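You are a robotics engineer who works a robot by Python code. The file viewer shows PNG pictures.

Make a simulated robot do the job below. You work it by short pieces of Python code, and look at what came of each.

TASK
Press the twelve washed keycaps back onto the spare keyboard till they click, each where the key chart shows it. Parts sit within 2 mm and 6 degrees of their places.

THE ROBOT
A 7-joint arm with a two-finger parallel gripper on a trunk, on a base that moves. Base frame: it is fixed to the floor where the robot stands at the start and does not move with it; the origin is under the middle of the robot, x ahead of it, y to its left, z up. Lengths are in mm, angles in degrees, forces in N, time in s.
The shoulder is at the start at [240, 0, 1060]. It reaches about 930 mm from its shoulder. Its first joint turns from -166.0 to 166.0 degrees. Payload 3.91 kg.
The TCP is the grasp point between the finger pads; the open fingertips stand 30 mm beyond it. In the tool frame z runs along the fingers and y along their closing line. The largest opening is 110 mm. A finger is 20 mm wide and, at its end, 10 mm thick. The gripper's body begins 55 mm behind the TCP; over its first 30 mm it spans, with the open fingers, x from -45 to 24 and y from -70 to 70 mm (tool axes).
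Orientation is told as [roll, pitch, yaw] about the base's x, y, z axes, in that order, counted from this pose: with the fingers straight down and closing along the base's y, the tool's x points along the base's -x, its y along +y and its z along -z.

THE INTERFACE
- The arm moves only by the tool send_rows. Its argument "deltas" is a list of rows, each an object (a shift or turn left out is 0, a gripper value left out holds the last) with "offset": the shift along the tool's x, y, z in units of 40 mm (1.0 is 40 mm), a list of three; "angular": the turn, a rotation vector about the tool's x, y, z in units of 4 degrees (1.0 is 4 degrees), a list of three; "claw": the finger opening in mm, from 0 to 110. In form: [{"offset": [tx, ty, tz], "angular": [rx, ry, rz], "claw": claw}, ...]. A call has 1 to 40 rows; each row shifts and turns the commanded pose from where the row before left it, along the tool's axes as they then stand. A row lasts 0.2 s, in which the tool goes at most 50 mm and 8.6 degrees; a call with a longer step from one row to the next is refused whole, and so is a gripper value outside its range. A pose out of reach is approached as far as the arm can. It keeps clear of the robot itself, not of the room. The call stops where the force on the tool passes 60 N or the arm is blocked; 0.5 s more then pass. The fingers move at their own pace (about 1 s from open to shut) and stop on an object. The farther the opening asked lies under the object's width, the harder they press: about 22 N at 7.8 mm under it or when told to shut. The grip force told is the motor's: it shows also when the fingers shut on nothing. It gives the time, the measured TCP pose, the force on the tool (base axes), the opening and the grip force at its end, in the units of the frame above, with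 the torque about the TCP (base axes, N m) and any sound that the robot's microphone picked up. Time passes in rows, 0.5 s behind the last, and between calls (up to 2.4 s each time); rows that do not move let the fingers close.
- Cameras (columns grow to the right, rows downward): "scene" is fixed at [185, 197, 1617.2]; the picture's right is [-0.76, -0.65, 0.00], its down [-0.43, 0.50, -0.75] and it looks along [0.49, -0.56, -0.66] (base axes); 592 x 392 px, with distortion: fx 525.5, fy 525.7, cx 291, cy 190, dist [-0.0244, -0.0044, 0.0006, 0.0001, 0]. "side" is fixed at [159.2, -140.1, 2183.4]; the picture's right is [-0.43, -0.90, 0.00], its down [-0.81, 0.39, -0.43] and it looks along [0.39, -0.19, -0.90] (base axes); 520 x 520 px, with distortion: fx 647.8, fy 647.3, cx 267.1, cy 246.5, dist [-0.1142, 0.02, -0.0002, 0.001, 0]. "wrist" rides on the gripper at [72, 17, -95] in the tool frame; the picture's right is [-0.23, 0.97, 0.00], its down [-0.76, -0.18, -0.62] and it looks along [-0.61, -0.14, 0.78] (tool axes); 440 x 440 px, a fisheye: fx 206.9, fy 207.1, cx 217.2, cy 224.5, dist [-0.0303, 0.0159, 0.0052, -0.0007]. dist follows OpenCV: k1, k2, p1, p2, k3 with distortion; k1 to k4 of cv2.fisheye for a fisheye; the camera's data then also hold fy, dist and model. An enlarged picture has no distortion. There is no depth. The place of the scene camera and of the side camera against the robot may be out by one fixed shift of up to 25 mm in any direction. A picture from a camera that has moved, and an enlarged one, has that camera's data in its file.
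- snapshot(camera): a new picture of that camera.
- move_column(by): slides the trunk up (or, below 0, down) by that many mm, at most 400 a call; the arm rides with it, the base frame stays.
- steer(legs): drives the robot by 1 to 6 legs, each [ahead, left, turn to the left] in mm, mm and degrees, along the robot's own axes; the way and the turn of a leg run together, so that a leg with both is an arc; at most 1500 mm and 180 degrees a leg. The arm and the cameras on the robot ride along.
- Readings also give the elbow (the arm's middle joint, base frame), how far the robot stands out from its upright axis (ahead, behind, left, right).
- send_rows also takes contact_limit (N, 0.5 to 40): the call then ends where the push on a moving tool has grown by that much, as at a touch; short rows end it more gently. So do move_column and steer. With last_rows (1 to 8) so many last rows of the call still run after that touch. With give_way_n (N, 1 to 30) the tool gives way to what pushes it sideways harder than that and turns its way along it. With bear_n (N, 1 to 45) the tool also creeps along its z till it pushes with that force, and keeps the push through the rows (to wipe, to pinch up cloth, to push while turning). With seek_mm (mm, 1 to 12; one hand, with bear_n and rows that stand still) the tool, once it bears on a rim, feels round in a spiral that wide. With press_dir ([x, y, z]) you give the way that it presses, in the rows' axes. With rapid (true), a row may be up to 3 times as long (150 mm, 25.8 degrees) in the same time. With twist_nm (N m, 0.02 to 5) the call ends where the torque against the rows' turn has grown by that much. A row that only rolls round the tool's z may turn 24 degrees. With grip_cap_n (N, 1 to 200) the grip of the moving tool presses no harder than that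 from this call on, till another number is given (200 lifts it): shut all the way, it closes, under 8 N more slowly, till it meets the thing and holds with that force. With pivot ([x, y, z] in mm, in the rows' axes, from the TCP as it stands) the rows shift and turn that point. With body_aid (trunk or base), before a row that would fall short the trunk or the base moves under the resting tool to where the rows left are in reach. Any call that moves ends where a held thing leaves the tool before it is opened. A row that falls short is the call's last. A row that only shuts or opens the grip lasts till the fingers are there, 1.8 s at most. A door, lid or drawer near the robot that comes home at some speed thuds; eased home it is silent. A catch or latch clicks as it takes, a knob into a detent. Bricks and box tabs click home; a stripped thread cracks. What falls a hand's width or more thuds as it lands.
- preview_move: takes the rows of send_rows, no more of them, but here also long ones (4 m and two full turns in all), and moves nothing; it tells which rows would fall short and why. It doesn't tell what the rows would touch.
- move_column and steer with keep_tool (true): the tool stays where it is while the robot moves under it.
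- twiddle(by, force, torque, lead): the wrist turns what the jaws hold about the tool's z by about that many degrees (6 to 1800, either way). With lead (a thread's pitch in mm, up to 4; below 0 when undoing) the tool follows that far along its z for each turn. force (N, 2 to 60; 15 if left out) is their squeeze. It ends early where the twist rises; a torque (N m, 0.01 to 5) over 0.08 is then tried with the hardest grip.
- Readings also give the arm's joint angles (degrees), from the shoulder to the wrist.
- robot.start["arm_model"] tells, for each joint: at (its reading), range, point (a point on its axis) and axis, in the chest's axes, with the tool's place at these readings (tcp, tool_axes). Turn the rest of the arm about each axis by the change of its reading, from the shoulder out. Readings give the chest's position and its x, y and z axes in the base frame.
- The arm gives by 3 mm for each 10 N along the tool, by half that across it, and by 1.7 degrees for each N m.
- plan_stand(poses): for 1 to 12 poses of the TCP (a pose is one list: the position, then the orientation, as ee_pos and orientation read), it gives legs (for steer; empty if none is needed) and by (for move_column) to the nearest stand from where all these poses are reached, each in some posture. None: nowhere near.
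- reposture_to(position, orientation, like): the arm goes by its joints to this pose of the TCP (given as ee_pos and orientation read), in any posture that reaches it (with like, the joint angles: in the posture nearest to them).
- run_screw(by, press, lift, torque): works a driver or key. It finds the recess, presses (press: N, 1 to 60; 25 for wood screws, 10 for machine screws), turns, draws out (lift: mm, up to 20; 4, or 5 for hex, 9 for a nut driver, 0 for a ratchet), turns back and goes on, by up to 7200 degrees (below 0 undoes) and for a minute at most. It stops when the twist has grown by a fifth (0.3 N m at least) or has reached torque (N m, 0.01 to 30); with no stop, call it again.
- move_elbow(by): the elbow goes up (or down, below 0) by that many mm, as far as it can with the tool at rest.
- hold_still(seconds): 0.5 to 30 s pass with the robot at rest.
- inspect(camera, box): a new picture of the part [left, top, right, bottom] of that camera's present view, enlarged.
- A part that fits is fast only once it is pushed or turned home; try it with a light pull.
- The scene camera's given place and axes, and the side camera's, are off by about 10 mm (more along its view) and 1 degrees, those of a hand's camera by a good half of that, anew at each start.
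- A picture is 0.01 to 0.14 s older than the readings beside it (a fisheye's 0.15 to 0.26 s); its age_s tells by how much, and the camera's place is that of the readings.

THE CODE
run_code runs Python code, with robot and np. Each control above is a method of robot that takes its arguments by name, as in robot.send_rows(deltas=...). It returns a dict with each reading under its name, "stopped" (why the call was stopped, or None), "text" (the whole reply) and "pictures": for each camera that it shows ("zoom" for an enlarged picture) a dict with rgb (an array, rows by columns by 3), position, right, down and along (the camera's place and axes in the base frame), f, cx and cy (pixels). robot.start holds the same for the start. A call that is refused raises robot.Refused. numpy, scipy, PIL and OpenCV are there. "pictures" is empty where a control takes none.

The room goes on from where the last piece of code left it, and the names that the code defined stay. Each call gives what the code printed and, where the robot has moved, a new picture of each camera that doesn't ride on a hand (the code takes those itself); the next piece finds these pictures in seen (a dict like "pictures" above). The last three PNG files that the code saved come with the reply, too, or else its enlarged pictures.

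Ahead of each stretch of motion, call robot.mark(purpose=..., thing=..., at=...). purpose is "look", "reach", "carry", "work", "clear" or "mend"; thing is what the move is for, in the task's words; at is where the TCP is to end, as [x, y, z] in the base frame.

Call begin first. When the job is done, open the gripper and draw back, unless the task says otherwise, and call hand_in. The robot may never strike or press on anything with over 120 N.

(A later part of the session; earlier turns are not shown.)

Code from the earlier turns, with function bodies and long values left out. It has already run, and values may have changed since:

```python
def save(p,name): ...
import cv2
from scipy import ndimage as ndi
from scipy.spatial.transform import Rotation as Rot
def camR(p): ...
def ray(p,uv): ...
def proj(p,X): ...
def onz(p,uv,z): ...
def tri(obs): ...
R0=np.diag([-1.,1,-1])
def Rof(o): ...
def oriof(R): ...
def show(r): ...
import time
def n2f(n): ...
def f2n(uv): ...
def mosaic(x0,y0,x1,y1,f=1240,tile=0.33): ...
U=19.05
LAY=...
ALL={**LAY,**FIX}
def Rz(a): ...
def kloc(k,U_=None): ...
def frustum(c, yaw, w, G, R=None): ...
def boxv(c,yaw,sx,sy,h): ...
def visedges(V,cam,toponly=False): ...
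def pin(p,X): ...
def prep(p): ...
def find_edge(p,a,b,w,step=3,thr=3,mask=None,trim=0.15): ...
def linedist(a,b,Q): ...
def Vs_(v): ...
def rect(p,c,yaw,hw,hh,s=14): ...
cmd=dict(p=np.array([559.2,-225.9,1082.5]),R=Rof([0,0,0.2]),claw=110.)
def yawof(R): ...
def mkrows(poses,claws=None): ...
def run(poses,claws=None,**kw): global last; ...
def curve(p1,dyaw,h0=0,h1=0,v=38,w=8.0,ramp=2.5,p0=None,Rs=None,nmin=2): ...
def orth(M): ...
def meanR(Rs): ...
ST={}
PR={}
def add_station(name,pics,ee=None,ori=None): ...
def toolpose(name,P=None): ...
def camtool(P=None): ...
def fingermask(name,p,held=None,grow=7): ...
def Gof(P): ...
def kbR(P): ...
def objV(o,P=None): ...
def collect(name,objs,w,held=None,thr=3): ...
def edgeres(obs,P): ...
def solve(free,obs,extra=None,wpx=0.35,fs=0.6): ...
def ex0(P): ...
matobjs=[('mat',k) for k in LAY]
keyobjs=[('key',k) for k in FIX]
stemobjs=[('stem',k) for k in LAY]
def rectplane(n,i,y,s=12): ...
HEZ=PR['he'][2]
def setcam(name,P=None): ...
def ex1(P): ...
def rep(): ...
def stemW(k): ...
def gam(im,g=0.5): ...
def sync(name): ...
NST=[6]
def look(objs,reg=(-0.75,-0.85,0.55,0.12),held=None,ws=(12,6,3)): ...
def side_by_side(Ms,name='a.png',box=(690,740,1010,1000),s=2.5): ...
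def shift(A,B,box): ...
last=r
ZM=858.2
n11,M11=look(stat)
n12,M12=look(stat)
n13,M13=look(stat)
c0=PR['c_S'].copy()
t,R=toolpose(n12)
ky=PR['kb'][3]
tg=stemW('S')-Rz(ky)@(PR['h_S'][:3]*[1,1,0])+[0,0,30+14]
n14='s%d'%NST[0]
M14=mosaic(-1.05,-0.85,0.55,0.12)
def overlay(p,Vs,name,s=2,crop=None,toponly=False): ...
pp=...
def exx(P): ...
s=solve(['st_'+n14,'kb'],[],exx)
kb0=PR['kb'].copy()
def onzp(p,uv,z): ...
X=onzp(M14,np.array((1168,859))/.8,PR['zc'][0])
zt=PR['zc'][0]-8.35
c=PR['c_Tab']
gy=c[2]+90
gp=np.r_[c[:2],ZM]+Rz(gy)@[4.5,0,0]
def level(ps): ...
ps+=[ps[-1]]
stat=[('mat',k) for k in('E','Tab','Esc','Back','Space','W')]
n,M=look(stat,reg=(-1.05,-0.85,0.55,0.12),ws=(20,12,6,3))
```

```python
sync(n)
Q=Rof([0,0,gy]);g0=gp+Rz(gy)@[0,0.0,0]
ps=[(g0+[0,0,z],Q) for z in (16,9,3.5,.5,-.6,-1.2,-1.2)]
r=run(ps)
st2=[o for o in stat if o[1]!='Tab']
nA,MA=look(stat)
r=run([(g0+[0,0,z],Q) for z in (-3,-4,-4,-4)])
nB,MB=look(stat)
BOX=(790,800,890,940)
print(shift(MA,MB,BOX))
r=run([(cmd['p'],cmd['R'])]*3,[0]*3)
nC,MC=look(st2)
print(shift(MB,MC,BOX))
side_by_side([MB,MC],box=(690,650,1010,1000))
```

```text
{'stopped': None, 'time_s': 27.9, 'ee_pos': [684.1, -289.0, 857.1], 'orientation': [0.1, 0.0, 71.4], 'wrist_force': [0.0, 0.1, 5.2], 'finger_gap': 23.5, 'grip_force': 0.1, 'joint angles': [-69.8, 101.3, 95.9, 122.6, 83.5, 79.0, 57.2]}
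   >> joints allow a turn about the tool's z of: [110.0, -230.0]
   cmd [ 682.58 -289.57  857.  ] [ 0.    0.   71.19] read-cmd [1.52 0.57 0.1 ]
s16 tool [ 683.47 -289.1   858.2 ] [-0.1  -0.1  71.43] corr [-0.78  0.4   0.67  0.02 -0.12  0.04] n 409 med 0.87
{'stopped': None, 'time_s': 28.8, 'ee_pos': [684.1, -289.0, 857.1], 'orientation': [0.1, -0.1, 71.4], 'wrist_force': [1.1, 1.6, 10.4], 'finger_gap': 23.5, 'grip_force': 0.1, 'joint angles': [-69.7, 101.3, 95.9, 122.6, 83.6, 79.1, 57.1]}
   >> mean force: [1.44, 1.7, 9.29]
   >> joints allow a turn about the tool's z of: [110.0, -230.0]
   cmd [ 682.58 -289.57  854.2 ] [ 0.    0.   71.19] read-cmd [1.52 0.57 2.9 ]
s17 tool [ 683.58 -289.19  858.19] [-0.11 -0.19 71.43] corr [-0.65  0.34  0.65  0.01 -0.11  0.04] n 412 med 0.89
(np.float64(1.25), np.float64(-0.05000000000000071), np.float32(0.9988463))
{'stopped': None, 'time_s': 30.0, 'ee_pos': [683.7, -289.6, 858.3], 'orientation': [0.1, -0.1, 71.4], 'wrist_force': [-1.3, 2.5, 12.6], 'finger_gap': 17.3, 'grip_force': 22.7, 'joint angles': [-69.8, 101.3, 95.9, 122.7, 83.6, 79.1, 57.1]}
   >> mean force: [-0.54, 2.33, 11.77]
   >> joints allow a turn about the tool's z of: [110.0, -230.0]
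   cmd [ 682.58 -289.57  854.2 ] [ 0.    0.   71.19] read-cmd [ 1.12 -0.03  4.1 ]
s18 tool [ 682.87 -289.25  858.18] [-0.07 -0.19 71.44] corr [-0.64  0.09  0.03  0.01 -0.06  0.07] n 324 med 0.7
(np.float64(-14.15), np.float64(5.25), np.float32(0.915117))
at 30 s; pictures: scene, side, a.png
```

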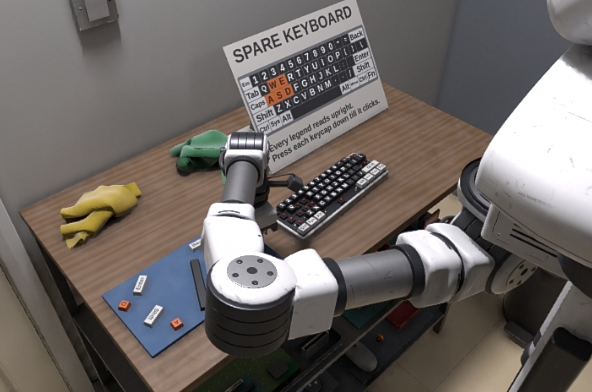

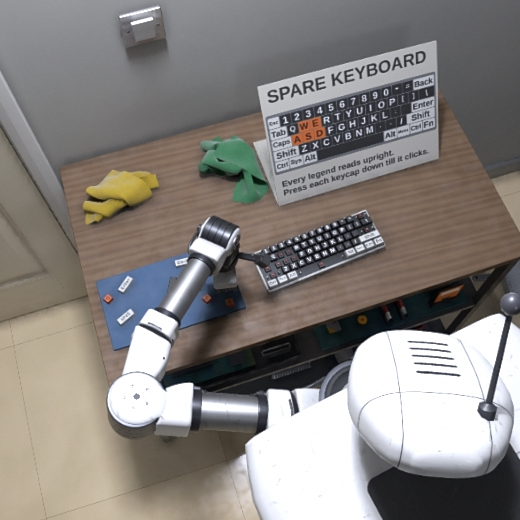

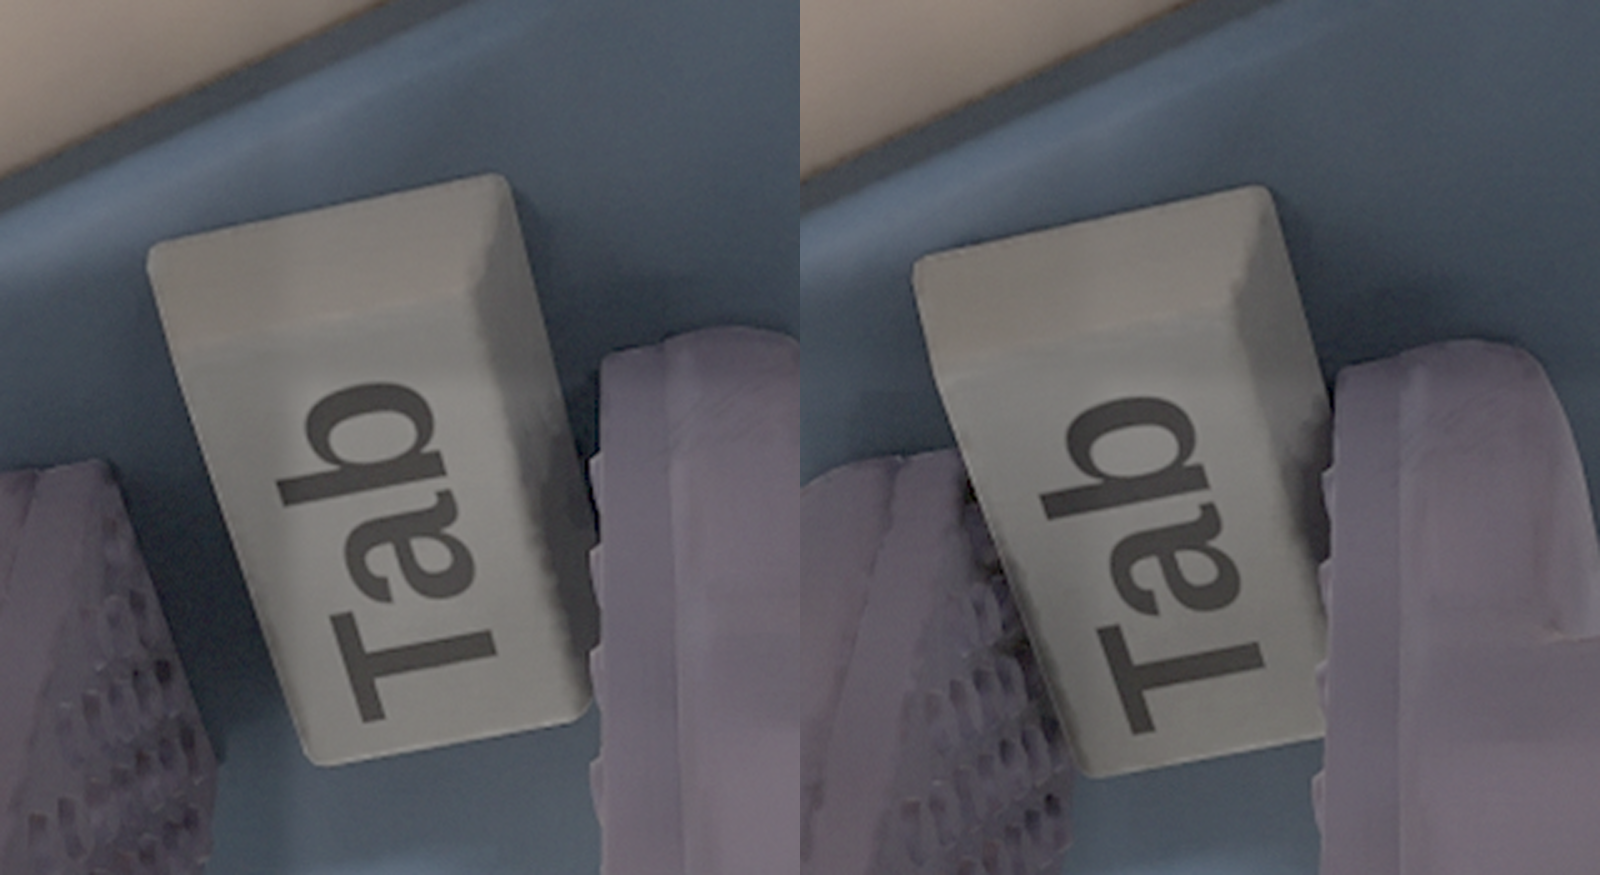

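```python
robot.mark(purpose='carry',thing='Tab keycap',at=(stemW('Tab')+[0,0,26]).tolist())
r=run([(g0+[0,0,z],Q) for z in (0,2)])
def quick():return mosaic(-0.25,-0.32,0.07,-0.04)
def crop0(M):
    x=int(round(M['cx']-0.25*1240));y=int(round(M['cy']-0.32*1240));return dict(rgb=M['rgb'][y:y+347,x:x+396],cx=M['cx']-x,cy=M['cy']-y)
ref=crop0(MC);Qs=[quick()];print(ref['cx'],ref['cy'],Qs[0]['cx'],Qs[0]['cy'])
B2=(160,140,262,295)
print(shift(ref,Qs[-1],B2))
for i in range(5):
    r=robot.hold_still(seconds=0.5);last=r;Qs.append(quick())
    print(r['time_s'],r['stopped'],r['ee_pos'],r['mean force'] if 'mean force' in r else '',r['finger_gap'],r['grip_force'],shift(ref,Qs[-1],B2))
    if r['finger_gap']<16.5:break
save(np.concatenate([gam(q['rgb'][:347,80:380]) for q in [ref]+Qs],1),'a.png')
```

```text
{'stopped': None, 'time_s': 30.7, 'ee_pos': [682.8, -289.6, 859.0], 'orientation': [0.1, -0.1, 71.4], 'wrist_force': [0.0, 0.1, -0.2], 'finger_gap': 17.2, 'grip_force': 21.6, 'joint angles': [-69.9, 101.5, 95.7, 122.8, 83.4, 79.1, 57.1]}
   >> joints allow a turn about the tool's z of: [110.0, -230.0]
   cmd [ 682.58 -289.57  860.2 ] [ 0.    0.   71.19] read-cmd [ 0.22 -0.03 -1.2 ]
310.0 397.0 310.0 396.8
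(np.float64(-0.05000000000000071), np.float64(-0.3500000000000014), np.float32(0.97901535))
31.2 None [682.8, -289.4, 859.1] [0.21, 0.14, -0.1] 17.2 21.5 (np.float64(0.05000000000000071), np.float64(-0.3500000000000014), np.float32(0.9780914))
31.7 None [682.8, -289.4, 859.1] [0.04, 0.07, -0.17] 17.2 22.4 (np.float64(0.05000000000000071), np.float64(-0.3500000000000014), np.float32(0.97811687))
32.2 None [682.8, -289.4, 859.1] [0.11, 0.05, 0.11] 17.2 22.2 (np.float64(0.05000000000000071), np.float64(-0.3500000000000014), np.float32(0.9782121))
32.8 None [682.8, -289.4, 859.1] [0.13, -0.23, -0.08] 17.2 21.7 (np.float64(0.05000000000000071), np.float64(-0.3500000000000014), np.float32(0.97844887))
33.3 None [682.8, -289.4, 859.0] [-0.06, -0.01, 0.13] 17.2 22.6 (np.float64(0.05000000000000071), np.float64(-0.3500000000000014), np.float32(0.9785886))
at 33 s; pictures: scene, side
```

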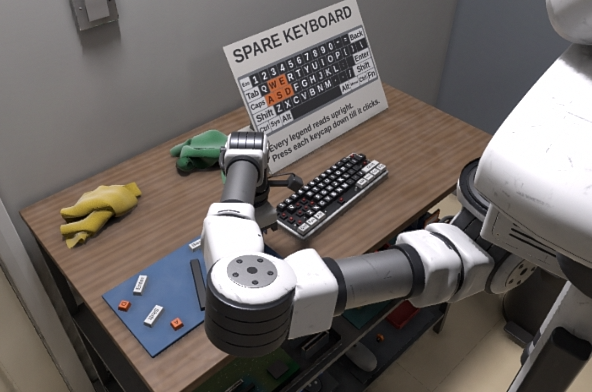

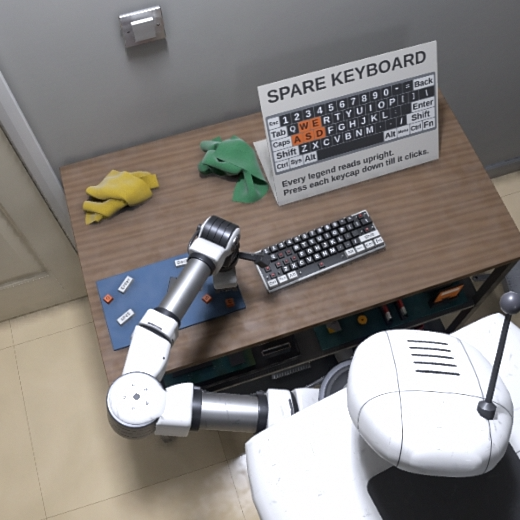

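```python
def fitheld(k,n,h0,sig=(3,3,.25,1,1,3),ws=(10,5,3)):
    PR['h_'+k]=np.array(h0,float)
    for w in ws:
        obs=collect(n,[('held',k,n)],w,thr=1.5);s=solve(['h_'+k],obs,lambda P:(P['h_'+k]-h0)/np.array(sig))
    e=np.concatenate(edgeres(obs,PR));print('held',k,PR['h_'+k],len(e),np.median(np.abs(e)).round(2))
fitheld('Tab',nC,np.array([-4.5,0,-21.65,0,0,-90]))
h=PR['h_Tab'];py=PR['kb'][3]-h[5];tg=stemW('Tab')-Rz(py)@(h[:3]*[1,1,0])+[0,0,30+8]
ps=curve(tg,py-yawof(cmd['R']),36,14,v=28);ps+=[ps[-1]]*2
print(np.array([np.r_[p,yawof(Q)] for p,Q in ps]))
r=run(ps)
NST[0]+=1;n='s%d'%NST[0];M=mosaic(-0.95,-1.15,0.65,0.12);add_station(n,[M]);setcam(n)
print(shift(ref,crop0(M),B2))
overlay(M,[objV(o) for o in keyobjs+stemobjs]+[objV(('held','Tab',n))],'a.png',s=0.8,toponly=True)
```

```text
held Tab [ -4.9   -1.08 -21.7    0.26   0.01 -90.25] 88 0.62
[[ 682.59 -289.66  863.2    71.2 ]
 [ 682.75 -291.5   872.1    71.53]
 [ 683.79 -303.55  884.69   73.66]
 [ 685.57 -324.16  891.38   77.3 ]
 [ 687.54 -346.95  893.67   81.33]
 [ 689.51 -369.8   892.01   85.37]
 [ 690.41 -380.15  886.45   87.2 ]
 [ 690.46 -380.82  883.5    87.32]
 [ 690.46 -380.82  883.5    87.32]
 [ 690.46 -380.82  883.5    87.32]]
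{'stopped': None, 'time_s': 35.3, 'ee_pos': [690.8, -380.2, 881.8], 'orientation': [-0.1, 0.0, 87.4], 'wrist_force': [0.4, -0.1, 0.6], 'finger_gap': 17.2, 'grip_force': 21.4, 'joint angles': [-57.3, 104.8, 93.9, 122.1, 79.4, 78.9, 29.6]}
   >> mean force: [-0.11, 0.02, -0.33]
   >> joints allow a turn about the tool's z of: [140.0, -200.0]
   cmd [ 690.46 -380.82  883.5 ] [ 0.    0.   87.32] read-cmd [ 0.34  0.62 -1.7 ]
(np.float64(0.25), np.float64(-0.05000000000000071), np.float32(0.92947054))
at 35 s; pictures: scene, side, a.png
```

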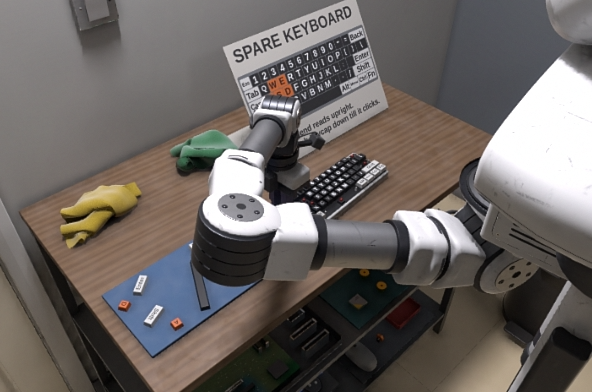

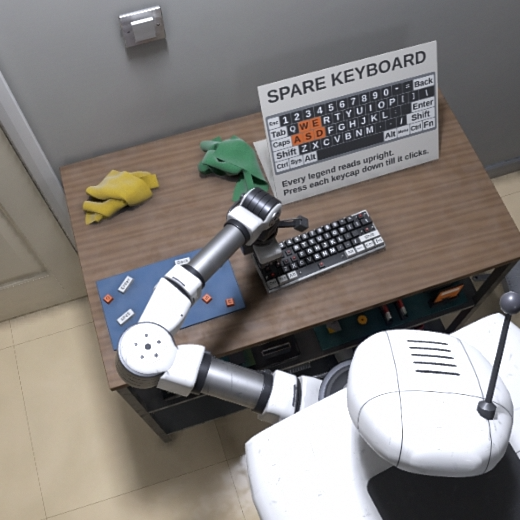

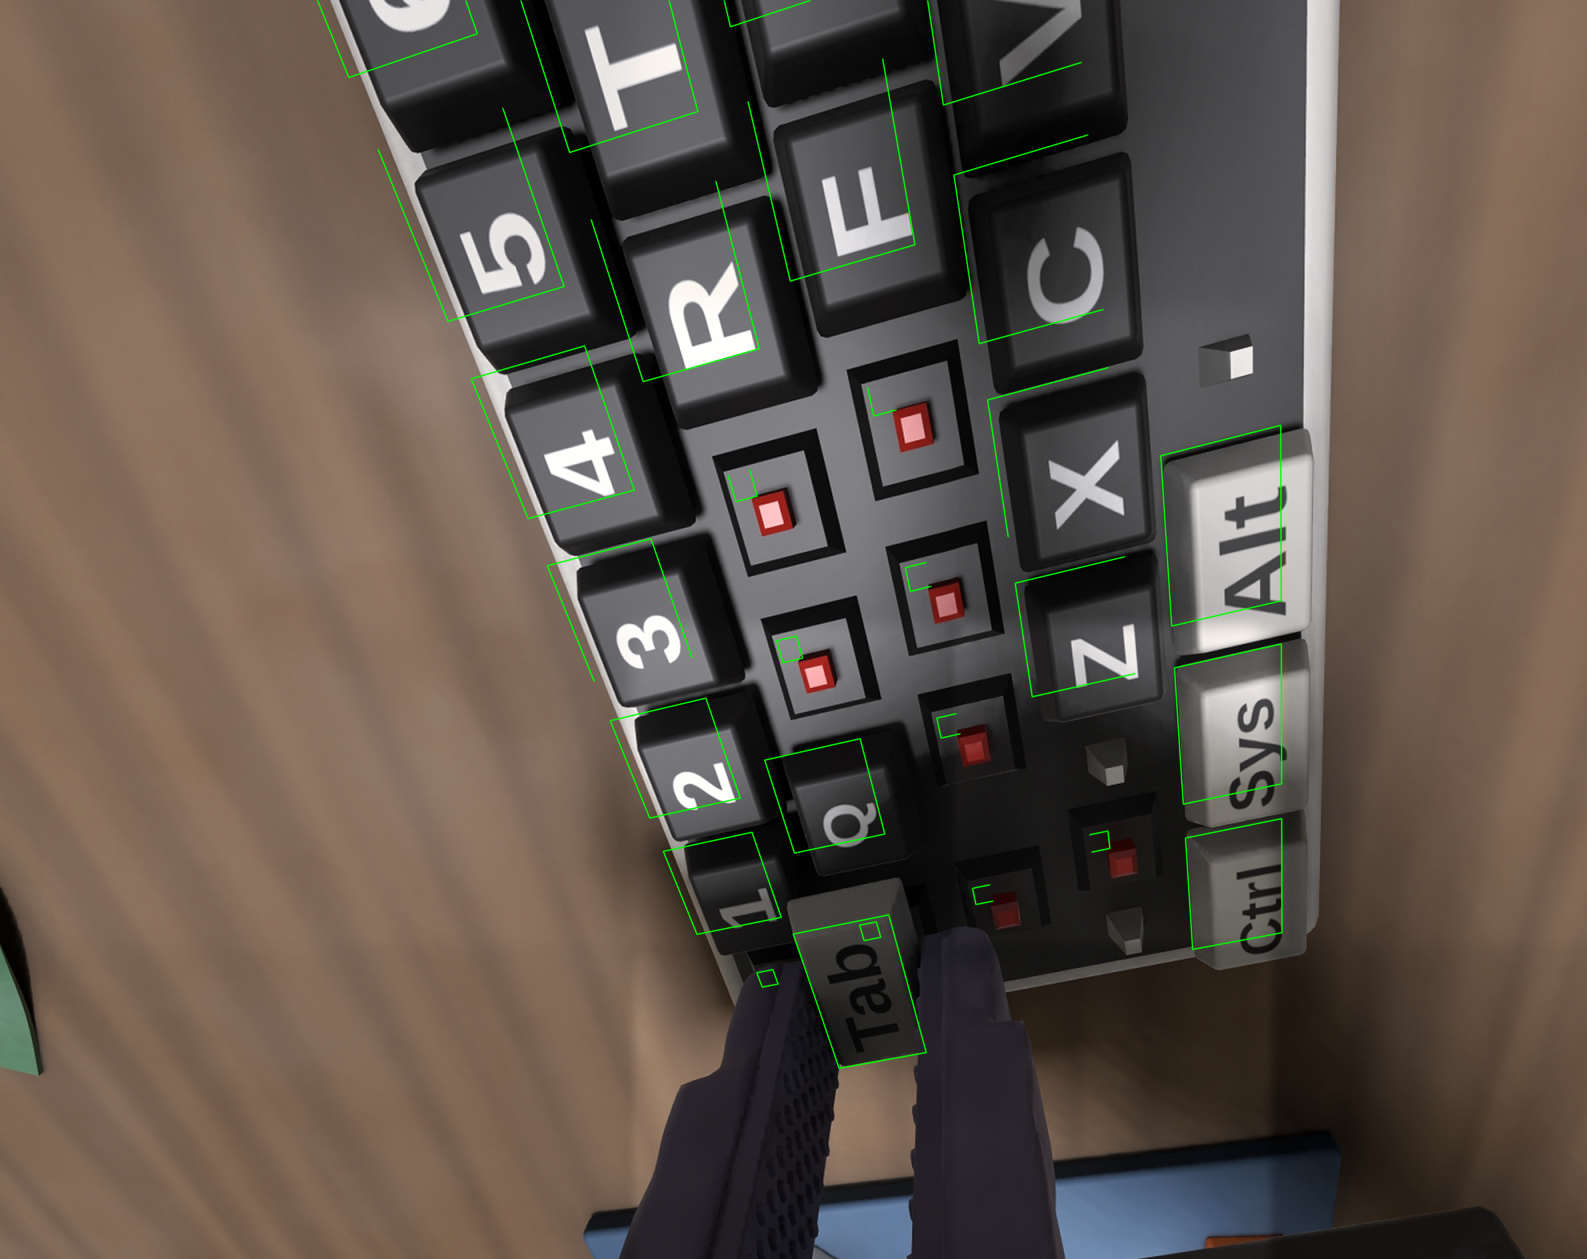

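```python
nT,MT=n,M
PR['hous']=np.array([8.3,11.,14.,4.]);PR['kbs']=np.array([1.016]);PR['stem']=np.array([4.5,2.8,4.0,0.7])
def frus(c,a,b,h):
    return np.array([[a,a,0],[-a,a,0],[-a,-a,0],[a,-a,0],[b,b,-2*h],[-b,b,-2*h],[-b,-b,-2*h],[b,-b,-2*h]])/2+c
_objV=objV
def objV(o,P=None):
    P=P or PR;kind,k=o[:2];sc=P['sc'][0]
    if kind in('stem','hous'):
        d=P[kind];return P['kb'][:3]+frus(sc*kloc(k)-[0,0,d[0]],d[1],d[2],d[3])@kbR(P).T
    return _objV(o,P)
def legend(n,o,pi=0,show=False,mask=None):
    p=ST[n]['pics'][pi];V=objV(o)[:4];c=V.mean(0);ex=V[0]-V[1];ey=V[0]-V[3];hh=np.linalg.norm(ex)/2-1.2;hw=np.linalg.norm(ey)/2-1.2
    ex/=np.linalg.norm(ex);ey/=np.linalg.norm(ey)
    if (c-p['position'])@p['R'][:,2]<20:return None
    s=16;ys,xs=np.mgrid[-hh:hh:1/s,-hw:hw:1/s]
    q=pin(p,(c-ys[...,None]*ex-xs[...,None]*ey).reshape(-1,3)).reshape(*xs.shape,2).astype(np.float32)
    H,Wd=p['rgb'].shape[:2]
    if q.min()<1 or q[...,0].max()>Wd-2 or q[...,1].max()>H-2:return None
    g=cv2.remap(p['sm'][...,0],q[...,0],q[...,1],cv2.INTER_LINEAR)
    bad=cv2.remap(mask,q[...,0],q[...,1],cv2.INTER_NEAREST)>0 if mask is not None else np.zeros(g.shape,bool)
    if bad.mean()>.3:return None
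    dark=o[1] in LAY or ALL[o[1]][2] in(1.25,2.75);ker=np.ones((41,41),np.uint8)
    if dark:
        bg=cv2.morphologyEx(g,cv2.MORPH_CLOSE,ker);d=1-g/np.maximum(bg,1)
    else:d=g-cv2.morphologyEx(g,cv2.MORPH_OPEN,ker)
    d[bad]=0;top=np.percentile(d,99.3)
    if top<(0.3 if dark else 12):return None
    loc=np.maximum(cv2.dilate(d,np.ones((21,21),np.uint8)),.6*top)
    b=d>.5*loc;lab,nl=ndi.label(b);keep=np.zeros_like(b)
    for i in range(1,nl+1):
        m=lab==i
        if m.sum()<120:continue
        if m[0].any() or m[-1].any() or m[:,0].any() or m[:,-1].any() or (ndi.binary_dilation(m,iterations=2)&bad).any():
            if m[12:-12,12:-12].sum()>100:return None
            continue
        keep|=m
    if keep.sum()<150:return None
    x=(xs[keep].min()+xs[keep].max())/2;y=(ys[keep].min()+ys[keep].max())/2
    return pin(p,c-y*ex-x*ey)[0],(-y,-x,np.ptp(ys[keep]),np.ptp(xs[keep]))
pp=[('W',(816,676)),('E',(771,515)),('A',(974,749)),('S',(946,605)),('D',(913,428)),('Shift',(1122,865)),('Caps',(1006,915))]
def exx(P):
    setcam(nT,P);return np.concatenate([(pin(MT,objV(('stem',k),P)[:4].mean(0))[0]-np.array(uv)/0.8)/2 for k,uv in pp])
s=solve(['st_'+nT,'kb'],[],exx);print(s.fun,PR['kb'])
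so=[(t_,k) for t_ in('stem','hous') for k,_ in pp]
for w in (10,6,3,2):
    obs=collect(nT,[o for o in so if o[0]=='hous'],w,thr=2)+collect(nT,[o for o in so if o[0]=='stem'],min(w,2.5),thr=2);s=solve(['st_'+nT,'kb','stem','hous'],obs,lambda P:np.r_[(P['stem'][0]-4.5)/.01])
print(PR['kb'],PR['stem'],PR['hous'],PR['st_'+nT],np.median(np.abs(np.concatenate(edgeres(obs,PR)))))
for o in keyobjs:
    L=legend(nT,o)
    if L:print(o[1],np.array(L[1]))
for nn in('s2','s4','s15'):
    for o in stat:
        if o[1]=='Space':continue
        L=legend(nn,o,mask=fingermask(nn,ST[nn]['pics'][0],grow=1))
        if L:print(nn,o[1],np.array(L[1]))
overlay(MT,[objV(o) for o in so],'a.png',s=1.6,crop=(820,380,1500,1200))
save(gam(overlay(MT,[objV(('held','Tab',nT))],None,s=4,crop=(920,1060,1260,1380))),'b.png')
```

```text
[ 0.   -0.    0.    0.07  0.01 -0.    0.13 -0.46  0.61 -0.28 -0.19  0.82 -0.19 -0.64 -0.51  0.51  0.51 -0.65 -0.35  0.75] [ 662.54 -511.54  847.31   -2.9 ]
[ 662.53 -511.53  848.45   -2.89] [4.5  2.49 4.17 1.05] [ 9.64 10.64 14.06  4.29] [0.08 0.1  0.01 0.05 0.04 0.01] 0.1450410614285884
1 [ 0.11 -0.14  8.12  5.38]
2 [0.01 0.17 8.06 5.62]
3 [0.05 0.14 8.12 5.69]
4 [0.08 0.05 8.19 6.38]
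5 [0.08 0.11 8.06 5.75]
Q [0.05 0.11 8.   6.12]
R [ 0.08 -0.11  8.19  7.44]
F [ 0.11 -0.08  8.12  6.  ]
Z [0.11 0.08 8.12 6.56]
X [0.11 0.08 8.12 7.44]
C [0.05 0.11 8.   7.38]
Ctrl [ 0.11  0.09  6.62 14.5 ]
Sys [ 0.08  0.12  7.94 14.81]
Alt [ 0.17 -0.    8.12 14.19]
s2 E [0.01 0.11 7.94 6.38]
s2 Tab [ 0.11  0.32  8.   18.  ]
s2 Esc [-0.33  0.26  4.25 10.19]
s2 Back [ 0.61  0.1   8.   25.25]
s4 E [-0.05  0.2   7.94  6.44]
s4 Tab [ 0.17  0.36  8.   18.06]
s4 Esc [-0.45  0.26  4.25 10.19]
s15 E [0.01 0.39 7.94 6.44]
s15 Tab [ 0.3   0.57  8.   18.  ]
at 35 s; pictures: a.png, b.png
```

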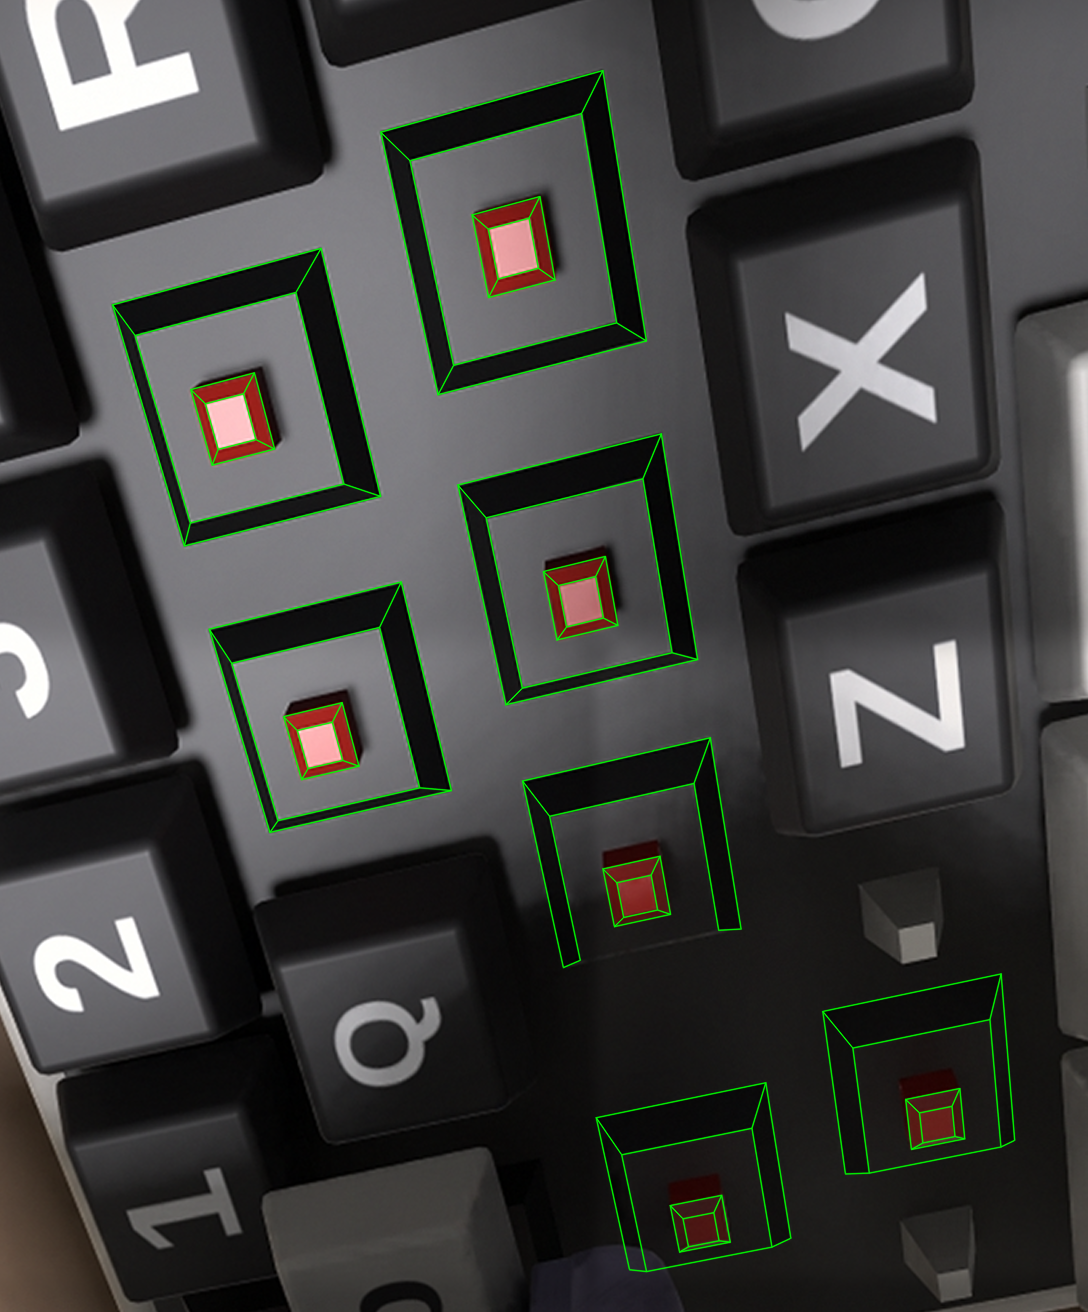

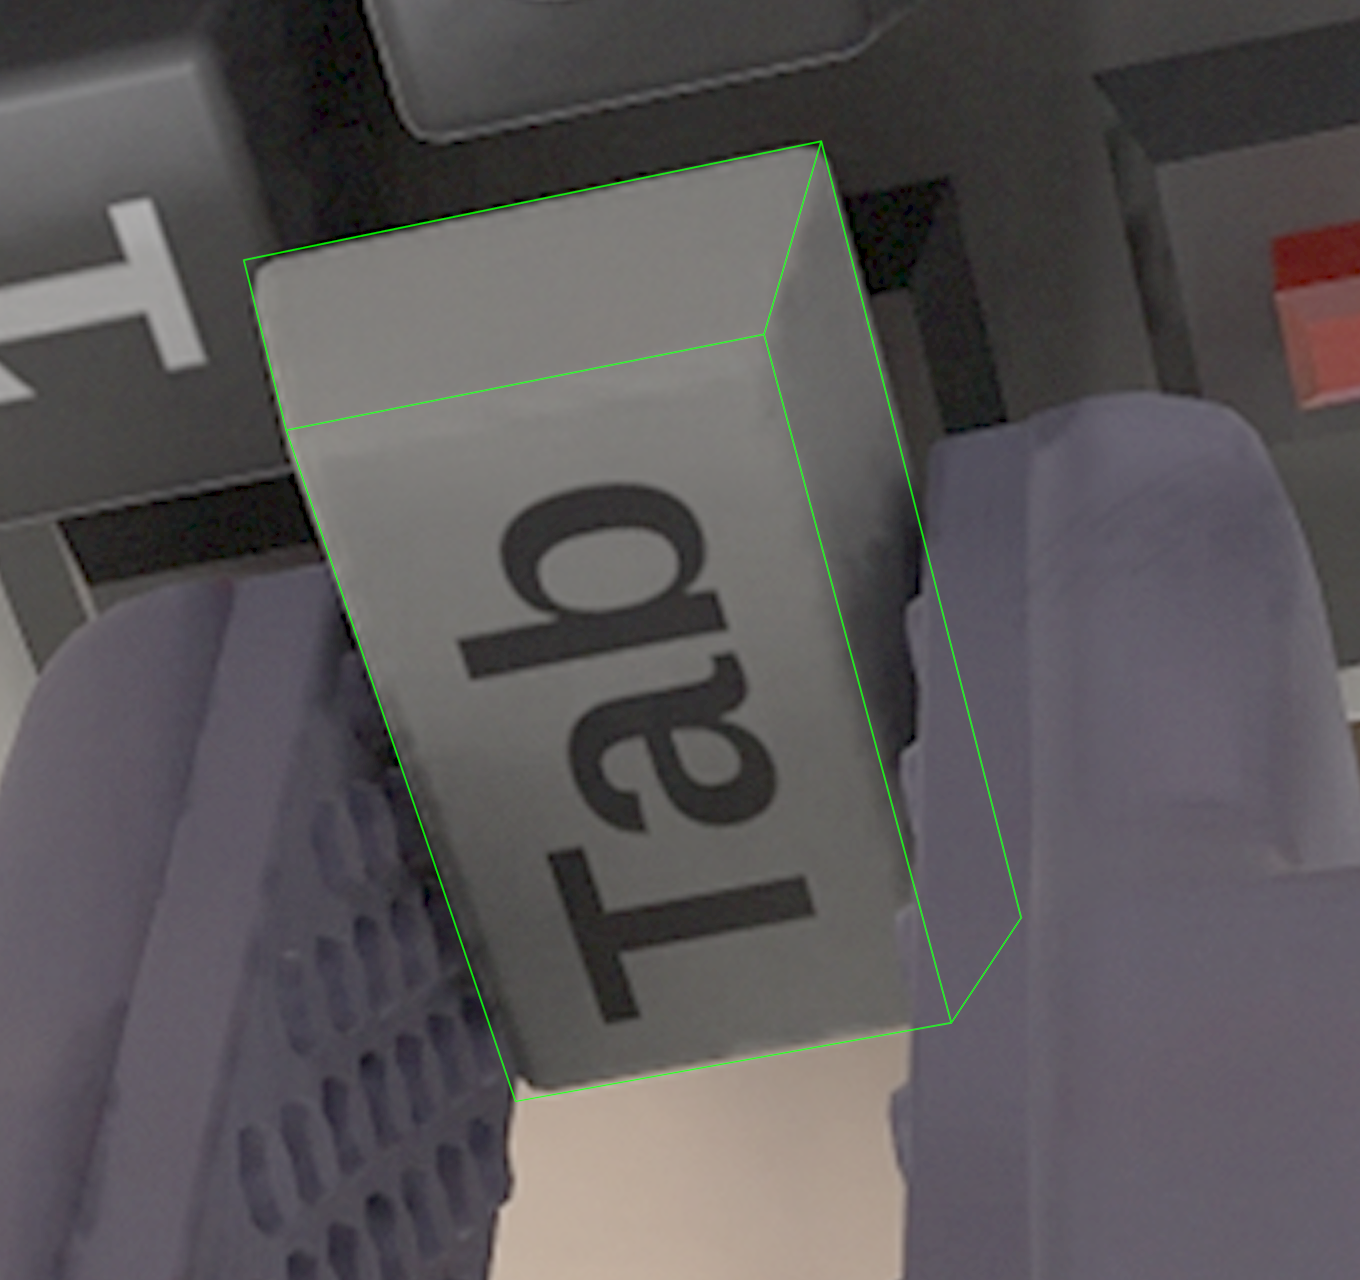

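```python
PR['RG']=np.array([13.0,17.0,7.8,0.6])  # inner top, inner base, inner height, radius
PR['spl']=np.array([0.]);PR['sc']=np.array([1.0])
def cappose(o,P):
    kind,k=o[:2]
    if kind=='mat':
        c=P['c_'+k];return np.array([c[0],c[1],P['zc'][0]]),Rz(c[2])
    if kind=='key':R=kbR(P);return P['kb'][:3]+R@kloc(k)*P['sc'][0],R
    if kind=='free':
        h=P['f_'+k];R=kbR(P);return P['kb'][:3]+R@(kloc(k)*P['sc'][0]+h[:3]),R@Rot.from_euler('xyz',h[3:],degrees=True).as_matrix()
    if kind=='held':
        h=P['h_'+k];t,R=toolpose(o[2],P);Q=R@R0;return t+Q@h[:3],Q@Rot.from_euler('zyx',h[:2:-1],degrees=True).as_matrix()
def objV(o,P=None):
    P=P or PR;kind,k=o[:2];sc=P['sc'][0]
    if kind in('stem','hous'):
        d=P[kind];return P['kb'][:3]+frus(sc*kloc(k)-[0,0,d[0]],d[1],d[2],d[3])@kbR(P).T
    c,R=cappose(o,P);a,b,h,r=P['RG'];V=frus([0,0,-r],a,b,h)
    V[:,1]+=np.sign(V[:,1])*((ALL[k][2]-1)*U*sc+(P['spl'][0] if k=='Space' else 0))/2
    return c+V@R.T
def facevis(V,cam):
    ctr=V.mean(0);fv=[]
    for i in range(4):
        j=(i+1)%4;n=np.cross(V[j]-V[i],V[i+4]-V[i]);n/=np.linalg.norm(n)
        if n@(V[i]-ctr)<0:n=-n
        d=cam-V[i];fv.append(n@d/np.linalg.norm(d))
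    return fv
def edgesof(o,V,cam):
    if o[0] in('stem','hous'):return visedges(V,cam)
    fv=facevis(V,cam);E=[]
    for i in range(4):
        j=(i+1)%4;E.append((i+4,j+4) if fv[i]>0 else (i,j))
        if (fv[i]>0)!=(fv[i-1]>0):E.append((i,i+4))
    return E
def segpts(o,V,I,J,p,P):
    A,B=V[I],V[J]
    if o[0] not in('stem','hous'):
        n=np.cross(A-p['position'],B-A);n/=np.linalg.norm(n,axis=1)[:,None];n*=np.sign(((A-V.mean(0))*n).sum(1))[:,None]*P['RG'][3]
        A=A+n;B=B+n
    return pin(p,A),pin(p,B)
def legend(n,o,pi=0,mask=None):
    p=ST[n]['pics'][pi];c,R=cappose(o,PR);ex,ey=R[:,0],R[:,1];hh=5.9;hw=6.1+(ALL[o[1]][2]-1)*U/2
    if (c-p['position'])@p['R'][:,2]<20 or o[1] in('Space',"'"):return None
    s=16;ys,xs=np.mgrid[-hh:hh:1/s,-hw:hw:1/s]
    H,Wd=p['rgb'].shape[:2];q=pin(p,c)[0]
    if not(0<q[0]<Wd and 0<q[1]<H):return None
    q=pin(p,(c-ys[...,None]*ex-xs[...,None]*ey).reshape(-1,3)).reshape(*xs.shape,2).astype(np.float32)
    if q.min()<1 or q[...,0].max()>Wd-2 or q[...,1].max()>H-2:return None
    g=cv2.remap(np.ascontiguousarray(p['sm'][...,0]),q[...,0],q[...,1],cv2.INTER_LINEAR)
    bad=cv2.remap(mask,q[...,0],q[...,1],cv2.INTER_NEAREST)>0 if mask is not None else np.zeros(g.shape,bool)
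    if bad.mean()>.3:return None
    dark=o[1] in LAY or ALL[o[1]][2] in(1.25,2.75);ker=np.ones((41,41),np.uint8)
    d=1-g/np.maximum(cv2.morphologyEx(g,cv2.MORPH_CLOSE,ker),1) if dark else g-cv2.morphologyEx(g,cv2.MORPH_OPEN,ker)
    d[bad]=0;top=np.percentile(d,99.3)
    if top<(0.3 if dark else 12):return None
    b=d>.5*np.maximum(cv2.dilate(d,np.ones((21,21),np.uint8)),.6*top);lab,nl=ndi.label(b);keep=np.zeros_like(b)
    for i in range(1,nl+1):
        m=lab==i
        if m.sum()<120:continue
        if m[0].any() or m[-1].any() or m[:,0].any() or m[:,-1].any() or (ndi.binary_dilation(m,iterations=2)&bad).any():
            if m[12:-12,12:-12].sum()>100:return None
            continue
        keep|=m
    if keep.sum()<150:return None
    x=(xs[keep].min()+xs[keep].max())/2;y=(ys[keep].min()+ys[keep].max())/2
    return pin(p,c-y*ex-x*ey)[0],np.array((-y,-x,np.ptp(ys[keep]),np.ptp(xs[keep])))
def collect(name,objs,w,held=None,thr=2):
    setcam(name);out=[]
    for pi,p in enumerate(ST[name]['pics']):
        m0=fingermask(name,p,grow=2);m1=fingermask(name,p,None if held is None else objV(('held',held,name)),grow=9)
        H,Wd=m0.shape
        for o in objs:
            V=objV(o);mk=m0 if o[0]=='held' else m1
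            if ((V-p['position'])@p['R'][:,2]).min()<10:continue
            q=pin(p,V)
            if q[:,0].max()<0 or q[:,1].max()<0 or q[:,0].min()>Wd or q[:,1].min()>H:continue
            if o[0] not in('stem','hous'):
                L=legend(name,o,pi,mk)
                if L is not None:out.append((name,pi,o,None,None,L[0]))
            if o[0]=='key':continue
            E=np.array(edgesof(o,V,p['position']))
            if o[0]=='free':E=E[E.max(1)<4]
            if not len(E):continue
            A,B=segpts(o,V,E[:,0],E[:,1],p,PR);I,J,Q=[],[],[]
            for (i,j),a,b in zip(E,A,B):
                e=find_edge(p,a,b,min(w,2.5) if o[0]=='stem' else w,mask=mk,thr=thr,step=6)
                I+=[i]*len(e);J+=[j]*len(e);Q+=list(e)
            if len(I):out.append((name,pi,o,np.array(I),np.array(J),np.array(Q)))
    return out
def edgeres(obs,P):
    for n in {o[0] for o in obs}:setcam(n,P)
    out=[];cache={}
    for name,pi,o,I,J,Q in obs:
        p=ST[name]['pics'][pi]
        if I is None:
            out.append(np.tile((pin(p,cappose(o,P)[0])[0]-Q)*.6,12));continue
        if o not in cache:cache[o]=objV(o,P)
        A,B=segpts(o,cache[o],I,J,p,P);t=B-A;t/=np.linalg.norm(t,axis=1)[:,None];d=Q-A
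        out.append(d[:,1]*t[:,0]-d[:,0]*t[:,1])
    return out
def ov(n,objs,name=None,s=1,crop=None,g=0.7,pi=0):
    setcam(n);p=ST[n]['pics'][pi];x0,y0,x1,y1=[int(max(0,v)) for v in crop] if crop is not None else (0,0,*p['rgb'].shape[1::-1])
    im=cv2.resize(gam(p['rgb'][y0:y1,x0:x1],g),None,fx=s,fy=s,interpolation=cv2.INTER_CUBIC if s>1 else cv2.INTER_AREA)
    f=lambda q:tuple(int(x) for x in np.round(((q-[x0,y0]+.5)*s-.5)*16))
    for o in objs:
        V=objV(o)
        if ((V-p['position'])@p['R'][:,2]).min()<10:continue
        if o[0]!='key':
            E=np.array(edgesof(o,V,p['position']));A,B=segpts(o,V,E[:,0],E[:,1],p,PR)
            for a,b in zip(A,B):cv2.line(im,f(a),f(b),(0,255,0),1,cv2.LINE_AA,4)
        if o[0] not in('stem','hous'):cv2.circle(im,f(pin(p,cappose(o,PR)[0])[0]),40,(255,0,255),-1,cv2.LINE_AA,4)
    if name:save(im,name)
    return im
PR['zc']=np.array([837.1]);PR['kb']+=[0.3,1.4,2.2,0]
oldS=PR['c_S'].copy();oldC=PR['c_Caps'].copy()
mo=[('mat',k) for k in LAY if k not in('S','Caps')]
def ex1(P):
    return np.concatenate([np.concatenate([(P['c_'+o[1]]-PR['c_'+o[1]])/20 for o in mo]),[(P['he'][2]-HEZ)/.05,(P['RG'][3]-.6)/.15],P['kbt']/.05])
for w in (12,6,3):
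    obs=collect(nT,keyobjs+([o for o in so] if w<12 else []),w,held='Tab');s=solve(['st_'+nT,'kb'],obs)
t0=time.time();sts=['s0','s1','s2','s4','s11','s15','s16',nT]
for w in (3,2):
    obs=collect('s0',mo,w)+collect('s1',mo+keyobjs,w)+collect(nT,keyobjs+so,w*1.5,held='Tab')
    for nn in sts[2:-1]:obs+=collect(nn,mo,w*1.7)
    s=solve(['he','zc','kb','kbt','RG','sc','spl','stem','hous']+['st_'+x for x in sts]+['c_'+o[1] for o in mo],obs,ex1)
    print(time.time()-t0,s.cost)
for k in ['he','zc','kb','kbt','RG','sc','spl','stem','hous']+['c_'+o[1] for o in mo]:print(k,np.round(PR[k],3).tolist())
for nn in sts:
    e=np.concatenate(edgeres([o for o in obs if o[0]==nn],PR));t,R=toolpose(nn);print(nn,t,oriof(R),PR['st_'+nn],len(e),np.median(np.abs(e)).round(2))
```

```text
7.268975496292114 75.00584327725839
19.685877323150635 73.25469963993416
he [78.253, 27.407, -107.903, 0.093, -0.329, -0.548]
zc [835.984]
kb [662.25, -513.164, 849.963, -2.943]
kbt [0.006, -0.003]
RG [12.66, 16.502, 8.095, 0.715]
sc [1.011]
spl [2.947]
stem [4.62, 2.485, 4.146, 1.044]
hous [9.716, 10.578, 13.973, 4.221]
c_Esc [734.516, -297.967, -149.489]
c_Back [771.85, -222.263, -11.742]
c_Tab [681.295, -295.174, -18.924]
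c_W [770.994, -284.526, 85.016]
c_E [637.061, -278.357, -12.917]
c_A [662.574, -73.012, -189.664]
c_D [762.707, -39.76, -64.287]
c_Enter [776.258, -85.062, 36.087]
c_Shift [705.346, -59.014, 196.684]
c_Space [696.221, -156.682, 57.421]
s0 [ 518.62  127.29 1082.6 ] [0.12 0.01 0.06] [ 0.06  0.4  -0.26  0.12  0.02  0.06] 182 0.22
s1 [ 559.01 -226.26 1082.58] [-0.06 -0.08  0.1 ] [-0.07 -0.41  0.19 -0.06 -0.02 -0.07] 1153 0.2
s2 [ 662.54 -234.31  909.01] [ -0.02   0.16 111.58] [-0.47 -0.32  0.21 -0.02  0.07  0.04] 531 0.53
s4 [ 663.4  -233.84  862.91] [ -0.1    0.16 111.41] [ 0.2   0.45 -0.44  0.02  0.03 -0.05] 415 0.47
s11 [ 663.81 -232.69  857.86] [ -0.1   -0.   111.38] [ 0.21  0.    0.18 -0.01 -0.   -0.02] 397 0.36
s15 [ 682.03 -289.59  878.56] [ 0.02 -0.17 70.93] [-0.01  0.46 -0.13  0.01 -0.03  0.09] 303 0.29
s16 [ 684.05 -289.5   857.6 ] [-0.02 -0.06 71.38] [-0.2   0.01  0.07  0.   -0.03 -0.01] 270 0.39
s19 [ 690.88 -380.53  882.83] [-0.17  0.   87.41] [ 0.32 -0.31  0.4  -0.01  0.    0.  ] 1440 0.18
at 35 s; pictures: none, as the robot has not moved
```

```python
a=ov('s2',mo,None,s=.9)
save(a,'a.png')
for nn in('s2','s4','s11','s15','s16'):
    for o in mo:
        L=legend(nn,o,mask=fingermask(nn,ST[nn]['pics'][0],grow=1))
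        if L:print(nn,o[1],L[1])
for o in keyobjs:
    L=legend(nT,o)
    if L:print(o[1],L[1])
fitheld('Tab',nT,np.array([-6.3,-.5,-21.7,0,0,-90]),sig=(3,3,2,1,1,3))
print(legend(nT,('held','Tab',nT)))
fitheld('Tab',nT,np.array([-6.3,-.5,-21.7,0,0,-90]),sig=(3,3,.1,1,1,3))
def relkb(k,n):
    c,R=cappose(('held',k,n),PR);return kbR(PR).T@(c-stemW(k)),Rot.from_matrix(kbR(PR).T@R).as_euler('xyz',degrees=True)
print(relkb('Tab',nT))
ov(nT,[('held','Tab',nT),('hous','Tab')],'b.png',s=3,crop=(920,1060,1260,1380),g=.5);
```

```text
s2 Esc [-0.04  0.07  4.25 10.19]
s2 Back [ 0.21 -0.28  8.   25.44]
s2 Tab [ 0.09  0.18  8.   18.  ]
s2 E [ 0.21 -0.06  8.    6.44]
s4 Esc [-0.07  0.13  4.31 10.19]
s4 Tab [ 0.09  0.14  8.   18.06]
s4 E [ 0.21 -0.06  8.    6.44]
s11 Tab [ 0.09  0.14  8.   18.06]
s11 E [ 0.15 -0.06  8.    6.44]
s15 Esc [-0.01  0.1   4.31 10.12]
s15 Tab [ 0.06  0.14  8.06 18.06]
s15 W [ 0.09 -0.03  8.   10.75]
s15 E [0.06 0.01 7.94 6.44]
s16 Tab [ 0.06  0.18  8.06 18.  ]
s16 E [ 0.09 -0.03  8.    6.5 ]
1 [ 0.06 -0.18  8.06  5.44]
2 [-0.01  0.13  8.06  5.56]
3 [-0.01  0.1   8.06  5.62]
4 [0.03 0.01 8.12 6.31]
5 [-0.01  0.13  7.94  5.69]
Q [-0.01  0.04  7.94  6.12]
R [ 0.03 -0.09  8.12  7.38]
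F [ 0.12 -0.06  8.06  5.94]
Z [0.12 0.01 8.06 6.44]
X [0.12 0.04 8.06 7.38]
C [0.06 0.1  7.94 7.38]
Ctrl [ 0.12  0.01  6.56 14.44]
Sys [ 0.09  0.01  7.88 14.69]
Alt [ 0.21 -0.11  8.   14.06]
held Tab [ -5.82  -0.86 -21.81   0.29   0.54 -89.96] 69 0.32
(array([1078.27, 1249.26]), array([ 0.06,  0.21,  8.06, 18.19]))
held Tab [ -5.87  -0.85 -21.7    0.29   0.54 -89.98] 69 0.36
(array([ 3.48, -1.89, 11.15]), array([-0.55,  0.13,  0.38]))
at 35 s; pictures: a.png, b.png
```

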